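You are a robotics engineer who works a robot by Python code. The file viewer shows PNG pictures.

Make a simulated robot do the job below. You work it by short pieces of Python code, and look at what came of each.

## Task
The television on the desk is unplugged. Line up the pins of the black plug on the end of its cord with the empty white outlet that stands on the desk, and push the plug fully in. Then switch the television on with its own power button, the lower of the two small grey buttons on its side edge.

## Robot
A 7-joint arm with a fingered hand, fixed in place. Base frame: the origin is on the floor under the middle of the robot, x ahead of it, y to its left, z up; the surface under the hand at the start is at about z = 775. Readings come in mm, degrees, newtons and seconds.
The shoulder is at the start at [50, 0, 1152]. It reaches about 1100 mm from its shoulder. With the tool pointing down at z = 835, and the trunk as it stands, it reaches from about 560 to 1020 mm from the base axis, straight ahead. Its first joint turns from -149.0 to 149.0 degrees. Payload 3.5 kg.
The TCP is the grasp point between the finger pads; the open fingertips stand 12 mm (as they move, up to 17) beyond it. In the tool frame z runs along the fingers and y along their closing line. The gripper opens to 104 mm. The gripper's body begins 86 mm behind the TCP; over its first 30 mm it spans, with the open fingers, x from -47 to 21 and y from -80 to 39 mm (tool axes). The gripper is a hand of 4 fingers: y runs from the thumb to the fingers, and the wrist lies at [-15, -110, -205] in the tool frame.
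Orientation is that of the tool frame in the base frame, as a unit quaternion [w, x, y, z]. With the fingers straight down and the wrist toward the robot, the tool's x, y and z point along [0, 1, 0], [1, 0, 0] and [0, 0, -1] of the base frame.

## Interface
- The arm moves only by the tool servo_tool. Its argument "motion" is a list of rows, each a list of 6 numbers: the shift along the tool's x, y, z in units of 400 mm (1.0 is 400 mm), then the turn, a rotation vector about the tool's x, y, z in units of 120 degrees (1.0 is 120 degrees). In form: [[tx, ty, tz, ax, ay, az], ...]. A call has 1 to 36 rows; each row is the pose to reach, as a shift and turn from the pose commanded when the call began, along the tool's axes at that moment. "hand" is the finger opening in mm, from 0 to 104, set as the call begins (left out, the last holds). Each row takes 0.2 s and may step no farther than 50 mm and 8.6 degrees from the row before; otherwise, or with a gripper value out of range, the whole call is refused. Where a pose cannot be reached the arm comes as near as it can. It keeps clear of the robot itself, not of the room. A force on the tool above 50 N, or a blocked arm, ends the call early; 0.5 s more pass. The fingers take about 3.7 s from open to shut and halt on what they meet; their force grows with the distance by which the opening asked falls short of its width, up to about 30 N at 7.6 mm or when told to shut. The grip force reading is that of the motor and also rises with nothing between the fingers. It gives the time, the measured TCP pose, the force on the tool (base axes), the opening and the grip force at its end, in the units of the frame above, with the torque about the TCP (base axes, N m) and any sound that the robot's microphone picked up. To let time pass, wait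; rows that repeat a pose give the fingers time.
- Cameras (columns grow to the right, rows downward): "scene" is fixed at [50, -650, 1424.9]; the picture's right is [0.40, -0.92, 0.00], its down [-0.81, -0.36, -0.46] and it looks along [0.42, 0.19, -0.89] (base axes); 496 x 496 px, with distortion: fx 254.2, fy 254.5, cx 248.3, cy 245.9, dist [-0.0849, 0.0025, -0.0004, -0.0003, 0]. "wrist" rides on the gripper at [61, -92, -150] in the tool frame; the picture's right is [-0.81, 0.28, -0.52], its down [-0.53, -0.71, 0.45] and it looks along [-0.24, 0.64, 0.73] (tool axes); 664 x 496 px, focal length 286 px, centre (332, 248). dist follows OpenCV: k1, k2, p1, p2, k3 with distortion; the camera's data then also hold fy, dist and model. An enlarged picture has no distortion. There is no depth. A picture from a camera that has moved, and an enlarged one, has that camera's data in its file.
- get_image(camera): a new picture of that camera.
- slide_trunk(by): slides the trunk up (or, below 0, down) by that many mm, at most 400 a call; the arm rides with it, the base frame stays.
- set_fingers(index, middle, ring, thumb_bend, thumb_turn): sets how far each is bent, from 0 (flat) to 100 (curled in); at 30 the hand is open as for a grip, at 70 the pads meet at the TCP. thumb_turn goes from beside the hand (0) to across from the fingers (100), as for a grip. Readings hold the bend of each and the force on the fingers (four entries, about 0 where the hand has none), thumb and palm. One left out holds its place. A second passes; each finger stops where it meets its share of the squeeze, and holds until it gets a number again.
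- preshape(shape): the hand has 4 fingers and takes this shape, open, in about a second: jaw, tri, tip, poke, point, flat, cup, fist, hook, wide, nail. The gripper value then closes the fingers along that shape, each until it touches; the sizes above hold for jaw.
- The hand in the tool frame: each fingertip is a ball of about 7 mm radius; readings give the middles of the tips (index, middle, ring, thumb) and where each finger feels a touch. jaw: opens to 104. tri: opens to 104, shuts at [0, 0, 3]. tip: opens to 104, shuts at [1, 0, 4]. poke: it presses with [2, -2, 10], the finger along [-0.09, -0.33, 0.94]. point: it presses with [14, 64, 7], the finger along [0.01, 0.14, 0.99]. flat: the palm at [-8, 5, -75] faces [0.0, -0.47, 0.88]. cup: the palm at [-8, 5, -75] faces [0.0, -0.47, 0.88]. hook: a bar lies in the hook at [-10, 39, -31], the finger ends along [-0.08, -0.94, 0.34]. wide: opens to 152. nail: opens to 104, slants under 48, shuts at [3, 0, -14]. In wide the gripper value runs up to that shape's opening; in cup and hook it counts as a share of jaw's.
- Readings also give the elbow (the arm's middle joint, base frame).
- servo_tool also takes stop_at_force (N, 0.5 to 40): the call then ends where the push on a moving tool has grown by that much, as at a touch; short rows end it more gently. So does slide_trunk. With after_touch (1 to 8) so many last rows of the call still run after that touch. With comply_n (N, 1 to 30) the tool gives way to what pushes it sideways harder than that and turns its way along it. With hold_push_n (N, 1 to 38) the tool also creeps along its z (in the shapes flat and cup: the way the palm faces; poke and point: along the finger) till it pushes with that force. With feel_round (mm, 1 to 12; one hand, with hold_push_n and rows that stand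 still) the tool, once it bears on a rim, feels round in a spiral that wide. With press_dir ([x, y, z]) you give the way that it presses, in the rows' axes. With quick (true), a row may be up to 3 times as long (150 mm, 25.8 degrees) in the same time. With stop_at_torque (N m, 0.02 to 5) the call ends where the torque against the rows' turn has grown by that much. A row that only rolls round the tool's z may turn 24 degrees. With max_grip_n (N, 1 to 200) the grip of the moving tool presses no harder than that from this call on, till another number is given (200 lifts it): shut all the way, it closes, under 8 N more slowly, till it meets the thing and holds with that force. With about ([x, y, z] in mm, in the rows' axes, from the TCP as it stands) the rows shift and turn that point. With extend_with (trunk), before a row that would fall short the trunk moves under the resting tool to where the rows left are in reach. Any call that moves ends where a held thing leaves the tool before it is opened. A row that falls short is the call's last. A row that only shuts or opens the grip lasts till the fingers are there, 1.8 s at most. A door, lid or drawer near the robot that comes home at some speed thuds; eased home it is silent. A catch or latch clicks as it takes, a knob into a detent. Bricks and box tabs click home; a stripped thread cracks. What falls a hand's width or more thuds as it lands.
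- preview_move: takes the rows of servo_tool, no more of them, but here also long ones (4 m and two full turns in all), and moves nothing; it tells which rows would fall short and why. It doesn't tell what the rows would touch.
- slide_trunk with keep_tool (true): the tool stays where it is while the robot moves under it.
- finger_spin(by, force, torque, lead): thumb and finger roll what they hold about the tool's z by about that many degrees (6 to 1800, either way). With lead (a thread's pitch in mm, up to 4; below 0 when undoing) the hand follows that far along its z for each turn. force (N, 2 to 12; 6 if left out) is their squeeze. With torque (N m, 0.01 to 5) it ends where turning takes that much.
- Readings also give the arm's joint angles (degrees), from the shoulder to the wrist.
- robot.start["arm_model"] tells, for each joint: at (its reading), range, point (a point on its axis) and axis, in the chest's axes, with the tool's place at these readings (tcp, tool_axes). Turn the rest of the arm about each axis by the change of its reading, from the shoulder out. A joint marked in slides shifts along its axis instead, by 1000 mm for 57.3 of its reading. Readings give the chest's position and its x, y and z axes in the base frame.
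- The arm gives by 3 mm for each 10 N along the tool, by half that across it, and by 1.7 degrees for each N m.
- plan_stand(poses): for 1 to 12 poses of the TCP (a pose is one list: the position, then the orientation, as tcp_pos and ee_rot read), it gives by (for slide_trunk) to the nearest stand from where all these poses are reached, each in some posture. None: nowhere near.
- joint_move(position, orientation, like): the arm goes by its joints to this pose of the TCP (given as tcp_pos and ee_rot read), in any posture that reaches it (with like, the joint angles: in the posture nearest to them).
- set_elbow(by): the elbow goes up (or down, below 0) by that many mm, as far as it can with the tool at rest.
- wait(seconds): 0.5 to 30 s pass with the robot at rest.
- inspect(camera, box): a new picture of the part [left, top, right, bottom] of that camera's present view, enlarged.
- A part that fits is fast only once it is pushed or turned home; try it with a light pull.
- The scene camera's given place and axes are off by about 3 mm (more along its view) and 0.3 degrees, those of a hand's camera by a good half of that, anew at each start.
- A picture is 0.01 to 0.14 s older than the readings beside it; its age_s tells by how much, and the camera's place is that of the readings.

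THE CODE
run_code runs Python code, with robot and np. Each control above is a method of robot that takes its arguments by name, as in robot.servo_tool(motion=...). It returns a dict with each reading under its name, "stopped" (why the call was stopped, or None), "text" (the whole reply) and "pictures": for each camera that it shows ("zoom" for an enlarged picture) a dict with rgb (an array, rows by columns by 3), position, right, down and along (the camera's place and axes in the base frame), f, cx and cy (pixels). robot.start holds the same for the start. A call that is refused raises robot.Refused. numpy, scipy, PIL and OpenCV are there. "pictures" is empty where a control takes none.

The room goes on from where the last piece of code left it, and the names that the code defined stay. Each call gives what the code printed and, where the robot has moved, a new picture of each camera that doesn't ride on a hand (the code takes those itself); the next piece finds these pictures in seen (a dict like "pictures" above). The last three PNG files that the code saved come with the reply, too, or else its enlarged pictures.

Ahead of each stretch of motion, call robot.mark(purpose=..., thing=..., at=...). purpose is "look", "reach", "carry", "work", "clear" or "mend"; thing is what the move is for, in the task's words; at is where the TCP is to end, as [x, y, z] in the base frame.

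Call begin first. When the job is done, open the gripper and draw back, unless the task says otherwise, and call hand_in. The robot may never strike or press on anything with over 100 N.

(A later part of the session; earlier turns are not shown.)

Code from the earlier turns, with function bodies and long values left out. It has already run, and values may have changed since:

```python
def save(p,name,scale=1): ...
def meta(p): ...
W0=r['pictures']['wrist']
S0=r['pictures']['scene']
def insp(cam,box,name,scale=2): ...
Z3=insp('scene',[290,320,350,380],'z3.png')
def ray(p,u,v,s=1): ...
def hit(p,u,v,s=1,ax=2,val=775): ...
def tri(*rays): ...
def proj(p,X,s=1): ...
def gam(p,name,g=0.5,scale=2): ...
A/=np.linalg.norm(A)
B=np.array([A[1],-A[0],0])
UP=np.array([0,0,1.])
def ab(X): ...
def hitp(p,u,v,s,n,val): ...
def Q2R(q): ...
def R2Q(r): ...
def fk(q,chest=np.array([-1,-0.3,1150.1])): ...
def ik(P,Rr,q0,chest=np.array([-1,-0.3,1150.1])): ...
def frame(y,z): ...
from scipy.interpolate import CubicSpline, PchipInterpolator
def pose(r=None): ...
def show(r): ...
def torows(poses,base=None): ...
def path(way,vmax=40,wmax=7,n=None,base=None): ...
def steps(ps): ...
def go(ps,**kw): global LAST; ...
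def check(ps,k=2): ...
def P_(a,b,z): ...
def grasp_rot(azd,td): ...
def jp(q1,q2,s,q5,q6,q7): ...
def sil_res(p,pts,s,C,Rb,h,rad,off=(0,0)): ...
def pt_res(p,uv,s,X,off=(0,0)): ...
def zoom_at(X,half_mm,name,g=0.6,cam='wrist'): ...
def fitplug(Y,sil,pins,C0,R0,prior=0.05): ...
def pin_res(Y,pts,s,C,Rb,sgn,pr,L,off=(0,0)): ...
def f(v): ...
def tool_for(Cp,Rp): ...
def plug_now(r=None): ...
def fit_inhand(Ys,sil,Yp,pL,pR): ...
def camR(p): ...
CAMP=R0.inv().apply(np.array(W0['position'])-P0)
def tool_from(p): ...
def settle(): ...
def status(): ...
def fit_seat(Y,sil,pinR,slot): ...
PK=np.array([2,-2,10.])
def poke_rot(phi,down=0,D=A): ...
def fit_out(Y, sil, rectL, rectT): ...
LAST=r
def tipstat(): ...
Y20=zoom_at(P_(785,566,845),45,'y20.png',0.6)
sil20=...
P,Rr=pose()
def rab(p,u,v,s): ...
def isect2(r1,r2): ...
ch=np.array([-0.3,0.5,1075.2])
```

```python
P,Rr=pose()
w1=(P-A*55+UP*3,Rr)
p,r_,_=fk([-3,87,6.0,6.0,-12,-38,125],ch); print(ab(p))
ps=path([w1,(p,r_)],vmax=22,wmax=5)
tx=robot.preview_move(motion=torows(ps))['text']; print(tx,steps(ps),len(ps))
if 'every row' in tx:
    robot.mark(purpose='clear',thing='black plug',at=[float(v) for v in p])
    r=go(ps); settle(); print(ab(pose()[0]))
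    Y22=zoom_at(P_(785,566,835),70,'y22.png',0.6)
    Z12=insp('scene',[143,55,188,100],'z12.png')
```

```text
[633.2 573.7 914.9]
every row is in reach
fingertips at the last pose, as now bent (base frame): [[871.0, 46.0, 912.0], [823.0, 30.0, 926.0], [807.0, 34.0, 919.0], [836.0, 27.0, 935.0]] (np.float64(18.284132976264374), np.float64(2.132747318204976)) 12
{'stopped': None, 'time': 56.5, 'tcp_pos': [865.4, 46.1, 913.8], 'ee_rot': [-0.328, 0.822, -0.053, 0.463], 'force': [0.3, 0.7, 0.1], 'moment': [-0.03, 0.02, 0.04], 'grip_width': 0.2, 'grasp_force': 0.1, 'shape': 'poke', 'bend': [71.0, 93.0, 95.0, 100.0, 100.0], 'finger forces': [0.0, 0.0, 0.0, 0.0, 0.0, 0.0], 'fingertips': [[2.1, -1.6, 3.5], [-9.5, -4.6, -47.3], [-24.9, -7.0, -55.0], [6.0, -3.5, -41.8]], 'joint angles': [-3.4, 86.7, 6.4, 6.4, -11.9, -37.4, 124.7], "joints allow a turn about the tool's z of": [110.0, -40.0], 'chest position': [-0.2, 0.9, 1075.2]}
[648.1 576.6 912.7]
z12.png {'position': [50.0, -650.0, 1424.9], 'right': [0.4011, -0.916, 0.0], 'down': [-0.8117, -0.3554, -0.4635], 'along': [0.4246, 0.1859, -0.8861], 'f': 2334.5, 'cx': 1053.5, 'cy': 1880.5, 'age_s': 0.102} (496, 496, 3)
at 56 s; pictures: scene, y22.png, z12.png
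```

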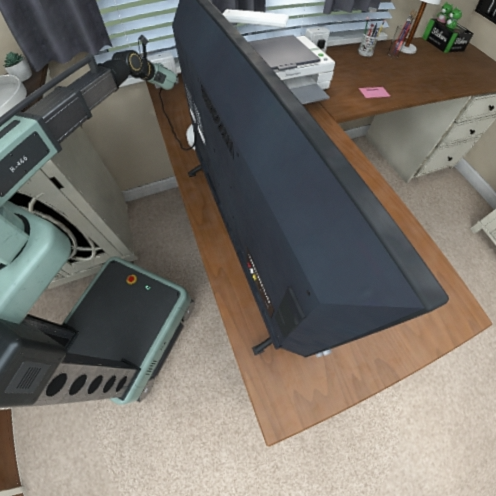

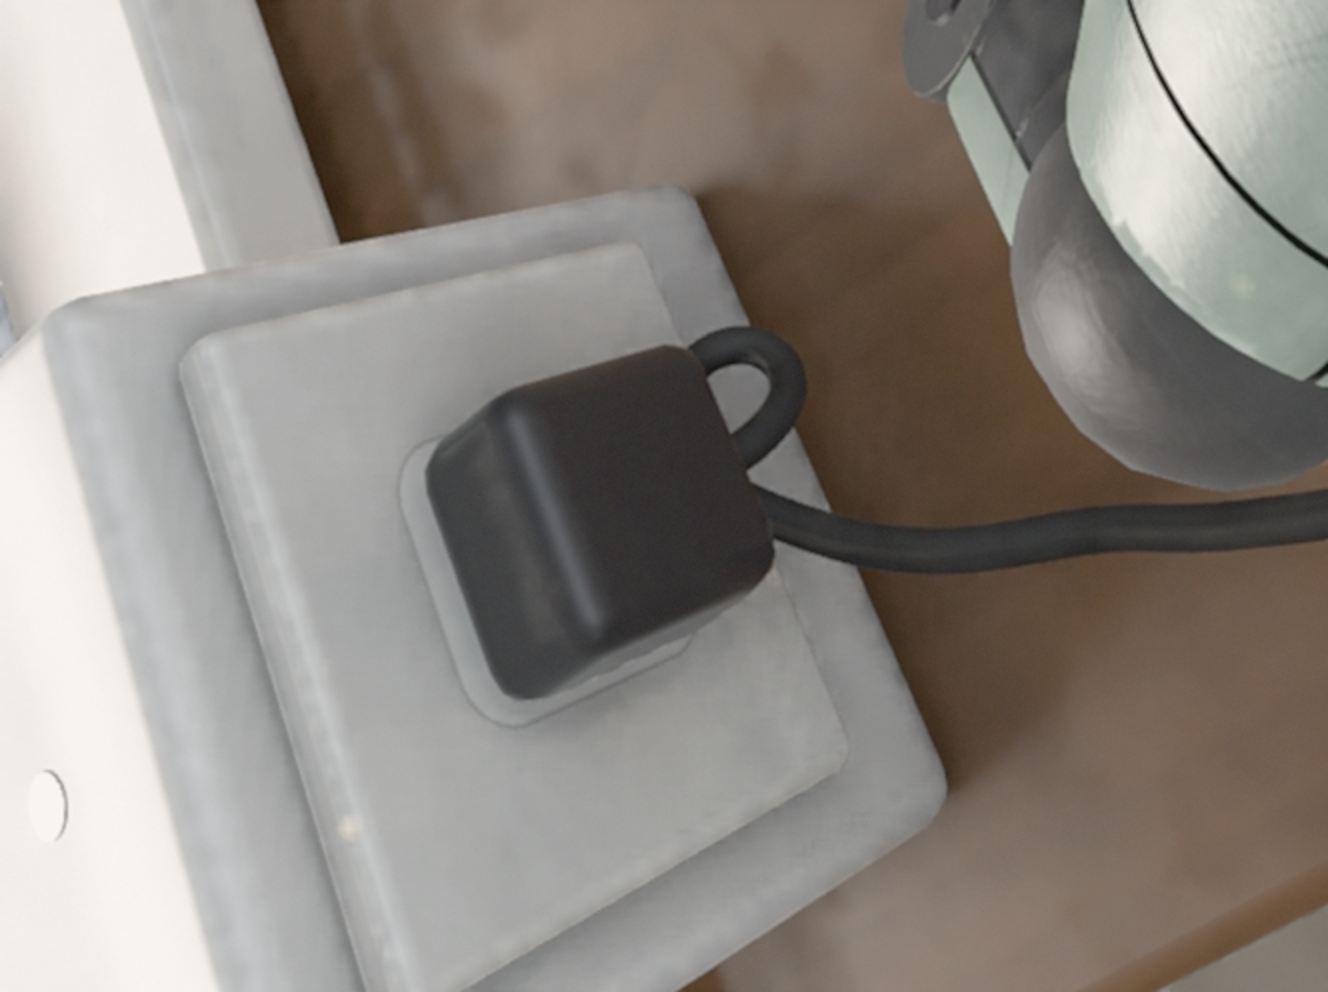

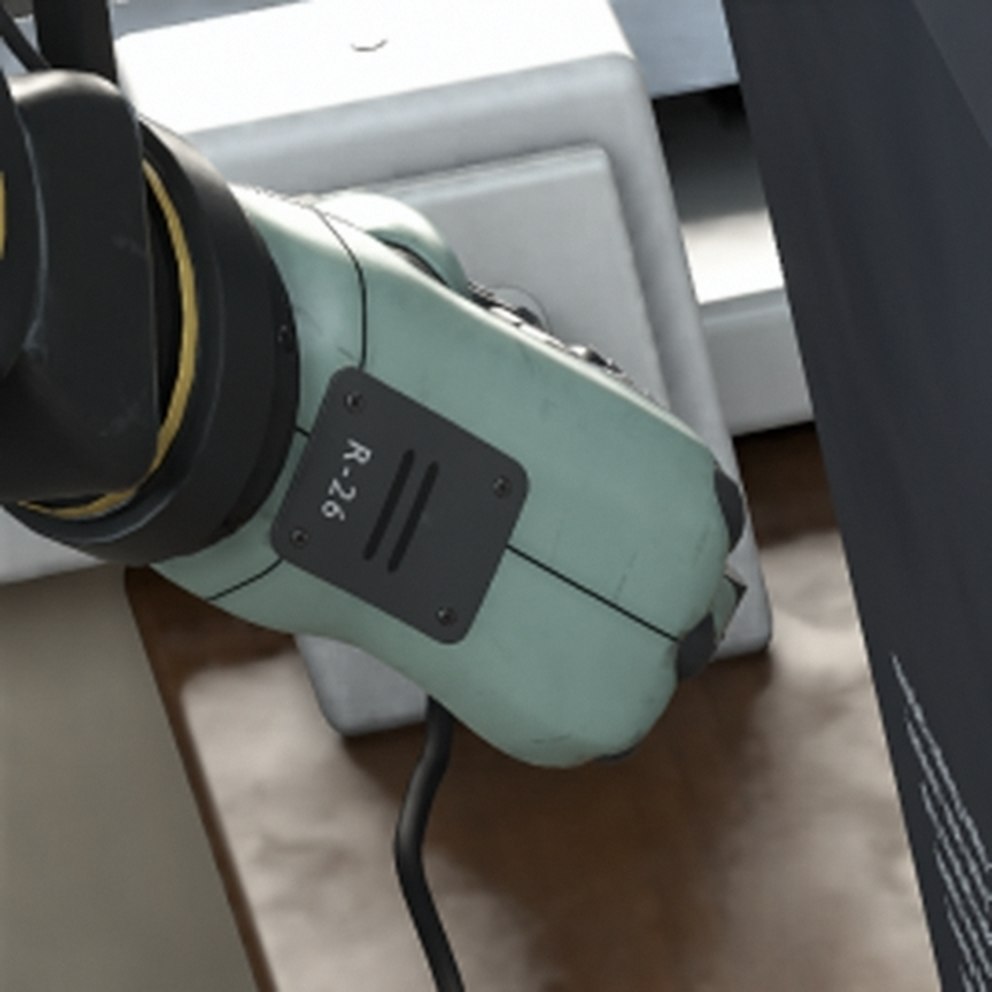

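```python
sil22=[(515,388),(590,366),(660,346),(688,348),(706,378),(745,468),(773,545),(766,578),(720,615),(600,668),(545,696),(515,697),(492,670),(460,580),(426,485),(433,452),(475,415)]
fit_out(Y22,sil22,[(560,710),(660,662)],[(410,540),(455,668)])
ch=np.array(LAST['chest position'])
Rk=poke_rot(35,0); Ppre=P_(-505,615,940)-Rk.apply(PK)
qe,e=ik(Ppre,Rk,[100,80,10,10,70,-90,20],ch); print(qe)
qs,e=ik(*pose(),LAST['joint angles'],ch)
def ex(v): return [v[0],v[1],v[2],v[2],v[3],v[4],v[5]]
WQ=np.array([qs,ex([8,95,3.2,8,-58,98]),ex([27,103,1.5,22,-80,74]),ex([48,105,1.3,33,-90,56]),ex([72,101,2.4,45,-92,40]),ex([93,92,6.0,56,-92,26]),ex([103,85,9.8,62,-92,19]),qe])
def jpath(WQ,n):
    s=np.r_[0,np.cumsum([np.linalg.norm(fk(WQ[i+1],ch)[0]-fk(WQ[i],ch)[0]) for i in range(len(WQ)-1)])]
    f=PchipInterpolator(s,WQ); ss=np.linspace(0,s[-1],300); pp=np.array([fk(f(x),ch)[0] for x in ss]); L=np.r_[0,np.cumsum(np.linalg.norm(np.diff(pp,axis=0),axis=1))]
    v=np.minimum(1,np.minimum(np.arange(n)+0.7,n-np.arange(n)-0.3)/3.); u=np.interp(np.cumsum(v)/v.sum()*L[-1],L,ss)
    return [fk(f(x),ch)[:2] for x in u]
ps=jpath(WQ,36); check(ps,3)
box=np.array([[x,y,z] for x in(-47,23) for y in(-55,41) for z in(-86,10)]+[[75,-92,-150]])
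for P,Rr in ps[::2]:
    q=np.array([ab(x) for x in P+Rr.apply(box)]); print('a',q[:,0].min().round(),q[:,0].max().round(),'max b',q[:,1].max().round(),'min z',q[:,2].min().round())
```

```text
hole [568.3 845.3]
cost 0.20075242420123726 C [787.1 568.3 845. ] gap -0.36439528174664737 rot [0.1 1.4 0.1]
[104.6  85.5  12.1  12.1  64.3 -94.4  17.3]
36 (np.float64(36.27669111383438), np.float64(3.1310275934538483))
0 tcp ab [640.4 573.9 915. ] wrist ab [ 496.4  443.7 1044.8] [ -3.1  87.2   6.2   6.2 -10.9 -38.4 123.5]
3 tcp ab [557.4 548.  936.1] wrist ab [ 417.2  438.8 1087.6] [  2.   91.3   4.4   4.4  -0.3 -48.5 109.9]
6 tcp ab [455.3 521.  962.1] wrist ab [ 316.1  442.8 1132.6] [ 10.9  96.6   2.8   2.8  10.9 -62.1  93.4]
9 tcp ab [351.9 500.9 989.3] wrist ab [ 212.7  448.5 1169.4] [ 22.2 101.8   1.7   1.7  19.  -76.   79.1]
12 tcp ab [ 245.2  503.3 1009.6] wrist ab [  97.9  464.3 1186.6] [ 37.2 104.4   1.4   1.4  27.6 -86.2  64.6]
15 tcp ab [ 138.5  515.9 1025.9] wrist ab [ -19.7  464.1 1189.7] [ 52.8 104.8   1.4   1.4  35.4 -90.6  52.6]
18 tcp ab [  31.9  537.4 1028.3] wrist ab [-133.   462.6 1175.8] [ 66.9 102.3   2.    2.   42.4 -91.9  43.3]
21 tcp ab [ -75.3  555.  1023.6] wrist ab [-241.   454.9 1154.2] [ 78.8  98.9   3.1   3.1  48.5 -92.   35.5]
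24 tcp ab [-181.7  571.  1007.7] wrist ab [-345.   450.3 1123.2] [ 87.9  94.8   4.8   4.8  53.2 -92.   29.5]
27 tcp ab [-286.8  578.7  981.1] wrist ab [-445.8  440.5 1081.9] [ 95.2  90.5   6.6   6.6  57.2 -92.   24.5]
30 tcp ab [-386.9  579.7  938.7] wrist ab [-541.1  427.5 1026.1] [101.1  85.9   8.6   8.6  60.5 -92.   20.6]
33 tcp ab [-488.2  602.2  933.1] wrist ab [-640.9  442.5 1008.7] [104.2  85.1  11.3  11.3  63.5 -93.3  17.8]
35 tcp ab [-514.9  612.2  938.4] wrist ab [-669.9  453.3 1010.8] [104.6  85.5  12.1  12.1  64.3 -94.4  17.3]
every row is in reach
fingertips at the last pose, as now bent (base frame): [[72.0, -801.0, 936.0], [23.0, -815.0, 935.0], [10.0, -809.0, 924.0], [33.0, -819.0, 946.0]]
a 540.0 675.0 max b 620.0 min z 853.0
a 489.0 627.0 max b 604.0 min z 867.0
a 419.0 560.0 max b 583.0 min z 885.0
a 350.0 493.0 max b 567.0 min z 904.0
a 281.0 424.0 max b 559.0 min z 924.0
a 210.0 353.0 max b 557.0 min z 941.0
a 140.0 280.0 max b 564.0 min z 953.0
a 69.0 207.0 max b 569.0 min z 964.0
a -2.0 134.0 max b 578.0 min z 968.0
a -72.0 62.0 max b 587.0 min z 967.0
a -142.0 -10.0 max b 594.0 min z 965.0
a -214.0 -82.0 max b 607.0 min z 957.0
a -289.0 -153.0 max b 618.0 min z 945.0
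a -362.0 -224.0 max b 624.0 min z 929.0
a -433.0 -292.0 max b 626.0 min z 904.0
a -502.0 -356.0 max b 627.0 min z 876.0
a -572.0 -424.0 max b 640.0 min z 868.0
a -624.0 -475.0 max b 656.0 min z 874.0
at 56 s; pictures: scene
```

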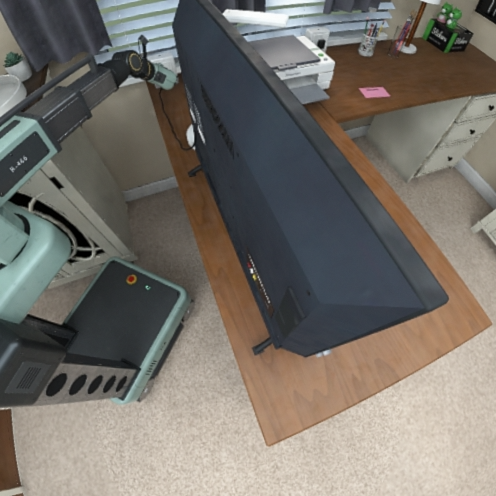

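```python
WQ=np.array([qs,ex([6,95,3.0,10,-60,98]),ex([26,103,1.3,18,-84,74]),ex([48,105,1.2,22,-95,56]),ex([76,102,1.6,28,-95,40]),ex([99,93,5.2,42,-92,26]),ex([107,87,9.8,58,-92,19]),qe])
ps=jpath(WQ,36); check(ps,3)
for P,Rr in ps[::2]:
    q=np.array([ab(x) for x in P+Rr.apply(box)]); print('a',q[:,0].min().round(),q[:,0].max().round(),'max b',q[:,1].max().round(),'min z',q[:,2].min().round())
```

```text
36 (np.float64(37.235963887462646), np.float64(3.9196210211083686))
0 tcp ab [641.  571.9 914.7] wrist ab [ 496.7  442.6 1045. ] [ -3.2  87.2   6.2   6.2 -10.6 -38.6 123.5]
3 tcp ab [564.4 525.4 934.7] wrist ab [ 419.5  427.2 1089.2] [  0.9  91.5   4.2   4.2   2.4 -50.1 109.3]
6 tcp ab [461.9 489.6 958. ] wrist ab [ 321.5  426.9 1133.8] [  9.3  96.9   2.5   2.5  12.3 -65.3  92.6]
9 tcp ab [352.5 478.2 976.6] wrist ab [ 223.3  436.6 1166.7] [ 20.3 101.7   1.5   1.5  16.5 -79.1  79.6]
12 tcp ab [241.4 484.5 985.8] wrist ab [ 120.3  457.  1183.6] [ 34.1 104.1   1.2   1.2  19.7 -89.7  66.6]
15 tcp ab [130.3 493.  991.7] wrist ab [  11.1  461.3 1190. ] [ 48.7 105.    1.2   1.2  22.1 -95.   55.5]
18 tcp ab [ 19.1 500.1 988.6] wrist ab [ -98.7  446.6 1183.1] [ 63.5 103.9   1.3   1.3  24.9 -95.   46.9]
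21 tcp ab [-91.5 488.  980.1] wrist ab [-208.6  412.4 1167.5] [ 78.3 101.5   1.7   1.7  28.8 -94.9  38.6]
24 tcp ab [-202.3  493.6  968.2] wrist ab [-321.8  392.1 1141.3] [ 90.4  97.4   3.2   3.2  34.8 -93.3  31.6]
27 tcp ab [-312.4  505.2  953.1] wrist ab [-436.4  378.  1104.6] [ 99.3  92.8   5.3   5.3  42.4 -92.   25.8]
30 tcp ab [-422.1  523.6  943.6] wrist ab [-552.5  370.9 1062.9] [105.6  88.9   8.    8.   52.1 -92.   21.1]
33 tcp ab [-506.   583.8  938.3] wrist ab [-651.6  420.9 1020.7] [106.   86.   11.2  11.2  61.9 -93.2  17.9]
35 tcp ab [-514.9  612.2  938.4] wrist ab [-669.9  453.3 1010.8] [104.6  85.5  12.1  12.1  64.3 -94.4  17.3]
every row is in reach
fingertips at the last pose, as now bent (base frame): [[72.0, -801.0, 936.0], [23.0, -815.0, 935.0], [10.0, -809.0, 924.0], [33.0, -819.0, 946.0]]
a 540.0 675.0 max b 618.0 min z 853.0
a 493.0 631.0 max b 589.0 min z 866.0
a 427.0 568.0 max b 553.0 min z 884.0
a 356.0 499.0 max b 541.0 min z 901.0
a 283.0 428.0 max b 537.0 min z 916.0
a 210.0 355.0 max b 539.0 min z 928.0
a 136.0 282.0 max b 547.0 min z 934.0
a 61.0 209.0 max b 551.0 min z 939.0
a -13.0 135.0 max b 555.0 min z 940.0
a -87.0 62.0 max b 551.0 min z 936.0
a -160.0 -12.0 max b 537.0 min z 929.0
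a -232.0 -87.0 max b 530.0 min z 921.0
a -304.0 -162.0 max b 536.0 min z 911.0
a -375.0 -237.0 max b 544.0 min z 899.0
a -446.0 -313.0 max b 554.0 min z 888.0
a -518.0 -386.0 max b 569.0 min z 881.0
a -590.0 -452.0 max b 602.0 min z 876.0
a -628.0 -480.0 max b 651.0 min z 876.0
at 56 s; pictures: scene
```

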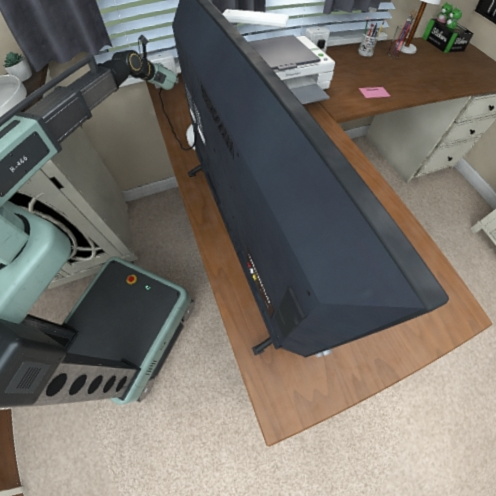

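```python
WQ=np.array([qs,ex([5,95,2.9,10,-61,98]),ex([25,103,1.3,18,-89,74]),ex([48,105,1.2,18,-101,56]),ex([76,102,1.5,22,-98,40]),ex([100,93,5.1,36,-93,26]),ex([108.5,87,9.7,55,-92,19]),qe])
ps=jpath(WQ,36)
mb=[]
for P,Rr in ps:
    q=np.array([ab(x) for x in P+Rr.apply(box)]); m=(q[:,0]>-445)&(q[:,0]<480)
    if m.any(): mb.append(q[m,1].max())
print(np.array(mb))
tx=robot.preview_move(motion=torows(ps))['text']; print(tx,steps(ps))
if 'every row' in tx and max(mb)<548:
    robot.mark(purpose='reach',thing="television's power button",at=[float(v) for v in Ppre])
    r=go(ps); settle(); print(ab(pose()[0]))
    W6=robot.get_image(camera='wrist')['pictures']['wrist']; save(W6,'w6.png',1.5)
    Y23=zoom_at(P_(-440,630,955),70,'y23.png',0.7)
    Z13=insp('scene',[285,325,365,405],'z13.png')
```

```text
[502.6 542.1 532.8 527.3 523.4 520.6 519.6 522.1 527.2 530.1 531.6 532.6
 534.4 535.9 535.2 532.  526.2 517.7 508.4 505.2 507.8 511.2 515.1 519.3
 524.8 531.6 539.6 493.7 458.7]
every row is in reach
fingertips at the last pose, as now bent (base frame): [[72.0, -801.0, 936.0], [23.0, -815.0, 935.0], [10.0, -809.0, 924.0], [33.0, -819.0, 946.0]] (np.float64(38.363847629149774), np.float64(4.70621458768205))
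{'stopped': None, 'time': 64.9, 'tcp_pos': [67.4, -799.3, 933.8], 'ee_rot': [-0.333, 0.744, -0.05, 0.577], 'force': [-0.7, 1.0, -0.7], 'moment': [-0.01, 0.02, 0.02], 'grip_width': 0.2, 'grasp_force': 0.1, 'shape': 'poke', 'bend': [71.0, 93.0, 95.0, 100.0, 100.0], 'finger forces': [0.0, 0.1, 0.0, 0.0, 0.1, 0.0], 'fingertips': [[2.1, -1.6, 3.5], [-9.5, -4.6, -47.3], [-24.9, -7.0, -55.0], [6.0, -3.5, -41.8]], 'joint angles': [104.2, 85.2, 12.2, 12.2, 64.3, -94.2, 17.1], "joints allow a turn about the tool's z of": [40.0, -70.0], 'chest position': [-1.2, 0.3, 1074.9]}
[-513.1  616.2  934.4]
z13.png {'position': [50.0, -650.0, 1424.9], 'right': [0.4011, -0.916, 0.0], 'down': [-0.8117, -0.3554, -0.4635], 'along': [0.4246, 0.1859, -0.8861], 'f': 1420.9, 'cx': -201.9, 'cy': -446.6, 'age_s': 0.04} (496, 496, 3)
at 65 s; pictures: scene, w6.png, y23.png, z13.png
```

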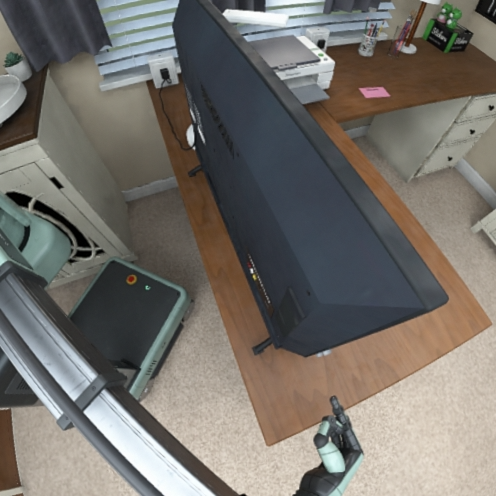

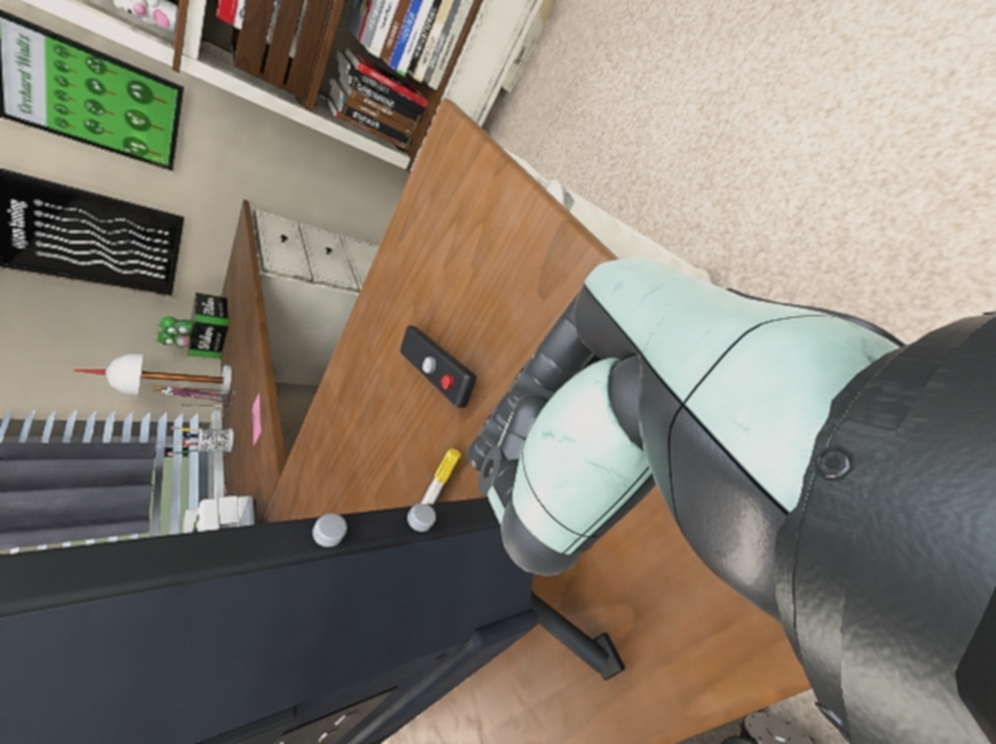

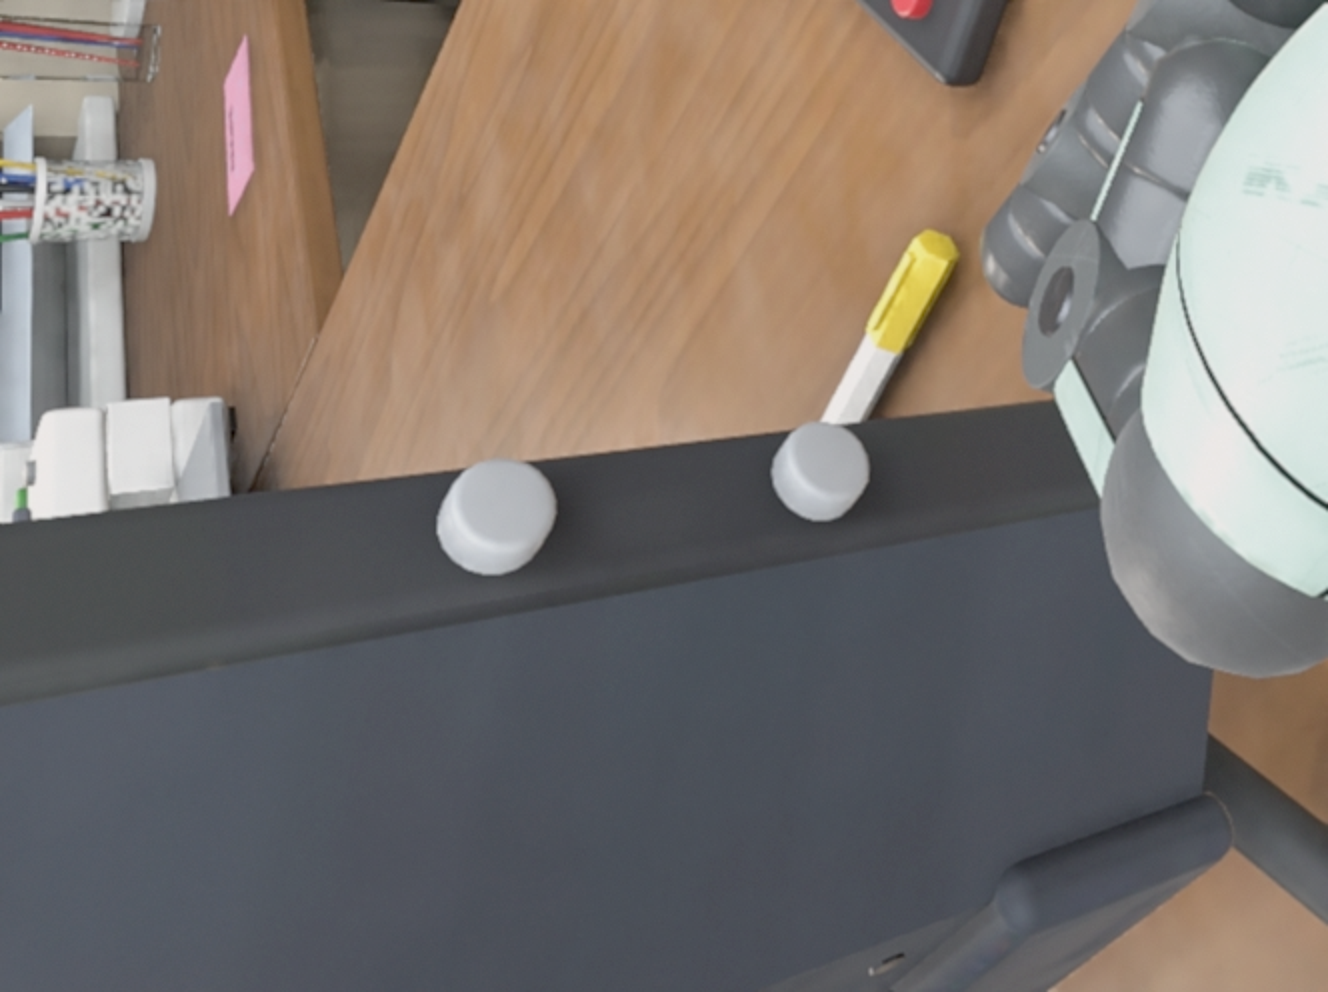

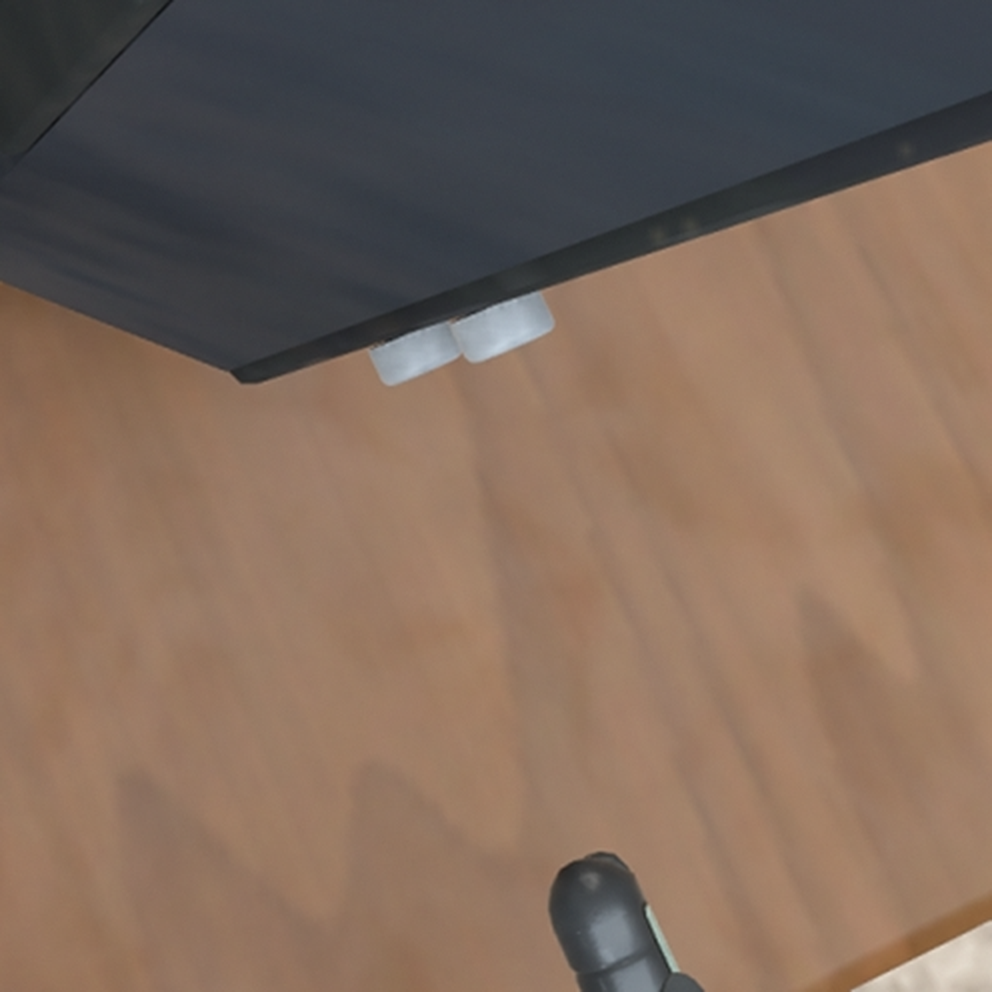

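```python
P,Rr=pose(); ball=P+Rr.apply(LAST['fingertips'][0]); off=np.array([594,900])-proj(Z13,ball,2)[0]; print('scene off',off,'wrist ball',proj(Y23,ball,2))
for n,s_,w_ in (('lower',(425,371),(827,457)),('upper',(515,346),(505,500))):
    X,e=tri(ray(Z13,*(np.array(s_)-off),2),ray(Y23,*w_,2)); X0,e0=tri(ray(Z13,*s_,2),ray(Y23,*w_,2)); print(n,ab(X),e,ab(X0),e0)
    if n=='lower': BT=X
Spre=robot.get_image(camera='scene')['pictures']['scene']
```

```text
scene off [12.  12.1] wrist ball [[1043.1  270. ]]
lower [-438.6  632.5  927. ] [1.29, 1.29] [-440.6  632.3  928.3] [0.51, 0.51]
upper [-438.7  632.6  976.4] [0.99, 0.99] [-440.5  632.5  977.2] [0.26, 0.26]
at 65 s; pictures: none, as the robot has not moved
```

```python
BL=np.array(LAST['fingertips'][0])
Pn=P_(-459,632.3,927.5)-Rk.apply(BL)
robot.mark(purpose='reach',thing="television's power button",at=[float(v) for v in Pn])
r=go(path([(Pn,Rk)],n=7)); tipstat()
Y24=zoom_at(P_(-447,632,930),40,'y24.png',0.8)
Z14=insp('scene',[300,335,345,380],'z14.png')
```

```text
{'stopped': None, 'time': 66.7, 'tcp_pos': [116.4, -778.3, 925.1], 'ee_rot': [-0.333, 0.744, -0.05, 0.577], 'force': [0.3, 0.0, 0.0], 'moment': [-0.03, 0.04, -0.01], 'grip_width': 0.2, 'grasp_force': 0.0, 'shape': 'poke', 'bend': [71.0, 93.0, 95.0, 100.0, 100.0], 'finger forces': [0.1, 0.0, 0.0, 0.1, 0.1, 0.0], 'fingertips': [[2.1, -1.6, 3.5], [-9.5, -4.6, -47.3], [-24.9, -7.0, -55.0], [6.0, -3.5, -41.8]], 'joint angles': [101.3, 84.3, 11.3, 11.3, 64.6, -91.2, 17.5], "joints allow a turn about the tool's z of": [60.0, -90.0], 'chest position': [-1.2, 0.4, 1074.9]}
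ball [-459.7  635.   926.3] touch None F [0.2 0.2 0. ]
z14.png {'position': [50.0, -650.0, 1424.9], 'right': [0.4011, -0.916, 0.0], 'down': [-0.8117, -0.3554, -0.4635], 'along': [0.4246, 0.1859, -0.8861], 'f': 2568.0, 'cx': -525.8, 'cy': -912.3, 'age_s': 0.091} (496, 496, 3)
at 67 s; pictures: scene, y24.png, z14.png
```

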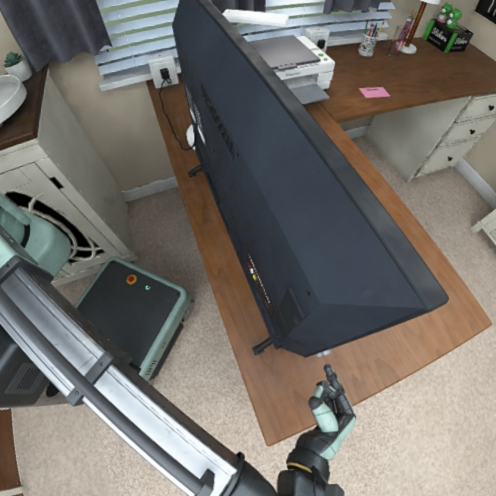

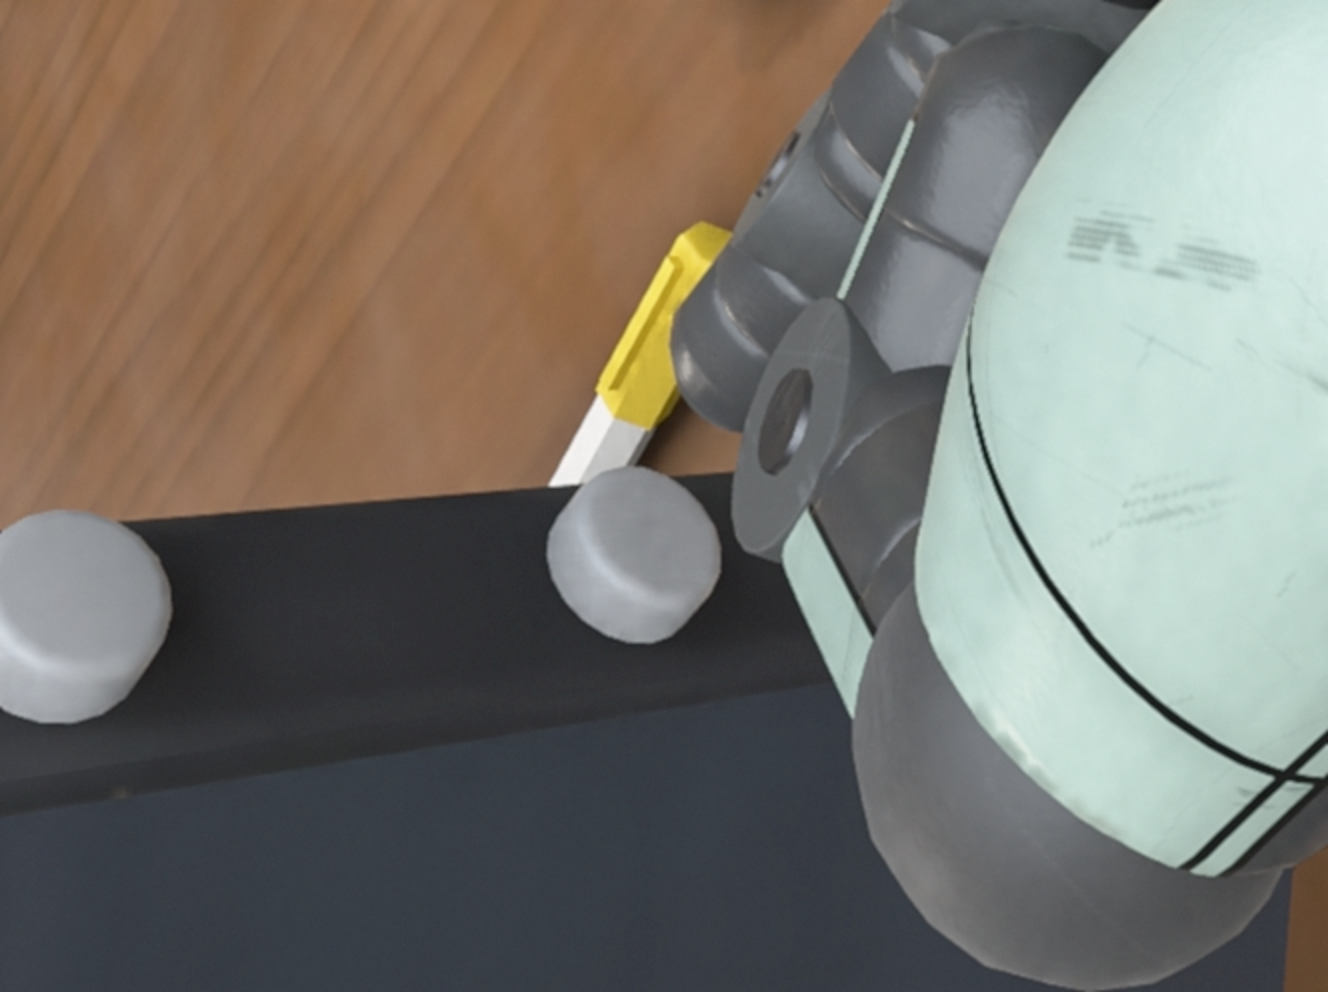

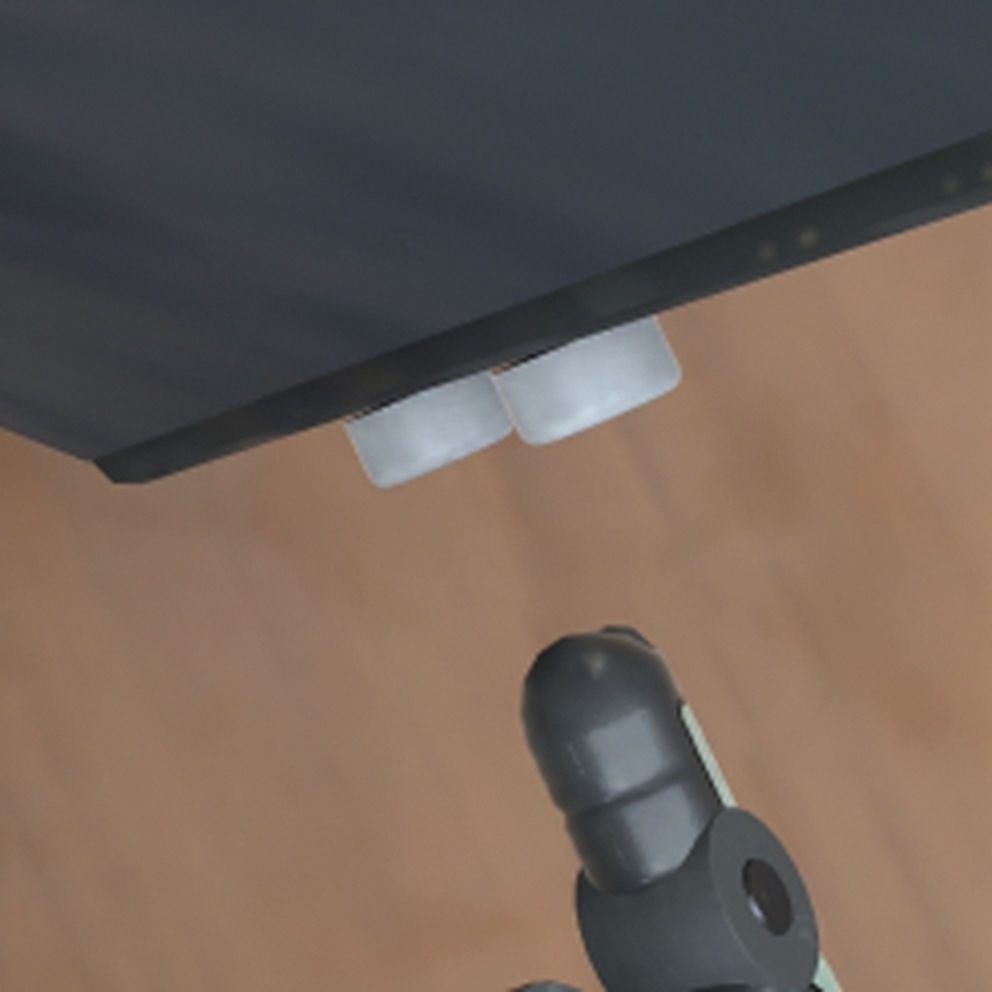

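```python
P,Rr=pose(); ball=P+Rr.apply(BL)
Xb,e=tri(ray(Z14,598,709,2),ray(Y24,745,358,2)); Xt,e2=tri(ray(Z14,447,462,2),ray(Y24,648,532,2)); print(ab(Xb),e,ab(Xt),e2,ab(ball))
T=ab(ball+Xt-Xb); print('button',T)
bb,zz=T[1]-1.8,T[2]+1.3
ps=[(P_(T[0]+d,bb,zz)-Rk.apply(BL),Rk) for d in (-17,-13.5,-10.5,-8.5,-7,-5.5,-4,-2.5,-1,0.5,2)]
rows=torows(ps)
back=[[float(v) for v in np.r_[Rr.inv().apply(-A*d)/400,0,0,0]] for d in (6,14,22)]
robot.mark(purpose='work',thing="television's power button",at=[float(v) for v in ps[-4][0]])
r=go(ps,stop_at_force=6); tipstat()
Z15=insp('scene',[300,335,345,380],'z15.png')
P,Rr=pose()
robot.mark(purpose='clear',thing="television's power button",at=[float(v) for v in P-A*25])
r=go([(P-A*d,Rr) for d in (6,14,21,25)]); tipstat()
Z16=insp('scene',[300,335,345,380],'z16.png')
W7=robot.get_image(camera='wrist')['pictures']['wrist']; save(W7,'w7.png',1.5)
```

```text
[-462.6  634.2  930.3] [0.3, 0.3] [-440.8  632.4  927.9] [0.52, 0.52] [-459.7  635.   926.3]
button [-437.9  633.2  923.8]
{'stopped': "stopped in row 11: the force on the tool changed by as much as was asked; the commanded pose now lies on the row's line, as far along as the tool got", 'time': 69.7, 'tcp_pos': [127.6, -762.4, 924.1], 'ee_rot': [-0.331, 0.744, -0.053, 0.578], 'force': [-1.7, -2.0, 0.1], 'moment': [0.01, 0.02, -0.02], 'grip_width': 0.2, 'grasp_force': 0.1, 'shape': 'poke', 'bend': [71.0, 93.0, 95.0, 100.0, 100.0], 'finger forces': [2.1, 0.0, 0.1, 0.0, 0.0, 0.1], 'fingertips': [[1.6, 0.1, 2.8], [-9.5, -4.6, -47.3], [-24.9, -7.0, -55.0], [6.0, -3.5, -41.8]], 'touch': [[0.1, 0.1, 8.6], None, None, None], 'joint angles': [100.8, 84.2, 10.7, 10.7, 64.8, -90.2, 17.9], "joints allow a turn about the tool's z of": [60.0, -80.0], 'chest position': [-1.3, 0.3, 1074.9], 'heard':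 'click', 'stopped in row 11': "the force on the tool changed by as much as was asked; the commanded pose now lies on the row's line, as far along as the tool got"}
ball [-442.2  630.3  924.6] touch [-436.6  631.3  922.8] F [-2.6  0.2  0.1]
z15.png {'position': [50.0, -650.0, 1424.9], 'right': [0.4011, -0.916, 0.0], 'down': [-0.8117, -0.3554, -0.4635], 'along': [0.4246, 0.1859, -0.8861], 'f': 2568.0, 'cx': -525.8, 'cy': -912.3, 'age_s': 0.073} (496, 496, 3)
{'stopped': None, 'time': 71.1, 'tcp_pos': [109.1, -778.2, 924.7], 'ee_rot': [-0.331, 0.744, -0.053, 0.578], 'force': [-0.5, -0.2, -0.8], 'moment': [0.0, 0.01, 0.04], 'grip_width': 0.2, 'grasp_force': 0.0, 'shape': 'poke', 'bend': [71.0, 93.0, 95.0, 100.0, 100.0], 'finger forces': [0.0, 0.1, 0.0, 0.1, 0.1, 0.0], 'fingertips': [[1.6, 0.1, 2.8], [-9.5, -4.6, -47.3], [-24.9, -7.0, -55.0], [6.0, -3.5, -41.8]], 'joint angles': [101.8, 84.3, 11.3, 11.3, 64.6, -91.2, 17.5], "joints allow a turn about the tool's z of": [60.0, -80.0], 'chest position': [-1.1, 0.4, 1074.9]}
ball [-467.4  630.1  924.2] touch None F [-0.5 -0.2 -0.8]
z16.png {'position': [50.0, -650.0, 1424.9], 'right': [0.4011, -0.916, 0.0], 'down': [-0.8117, -0.3554, -0.4635], 'along': [0.4246, 0.1859, -0.8861], 'f': 2568.0, 'cx': -525.8, 'cy': -912.3, 'age_s': 0.057} (496, 496, 3)
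at 71 s; pictures: scene, z15.png, z16.png, w7.png
```

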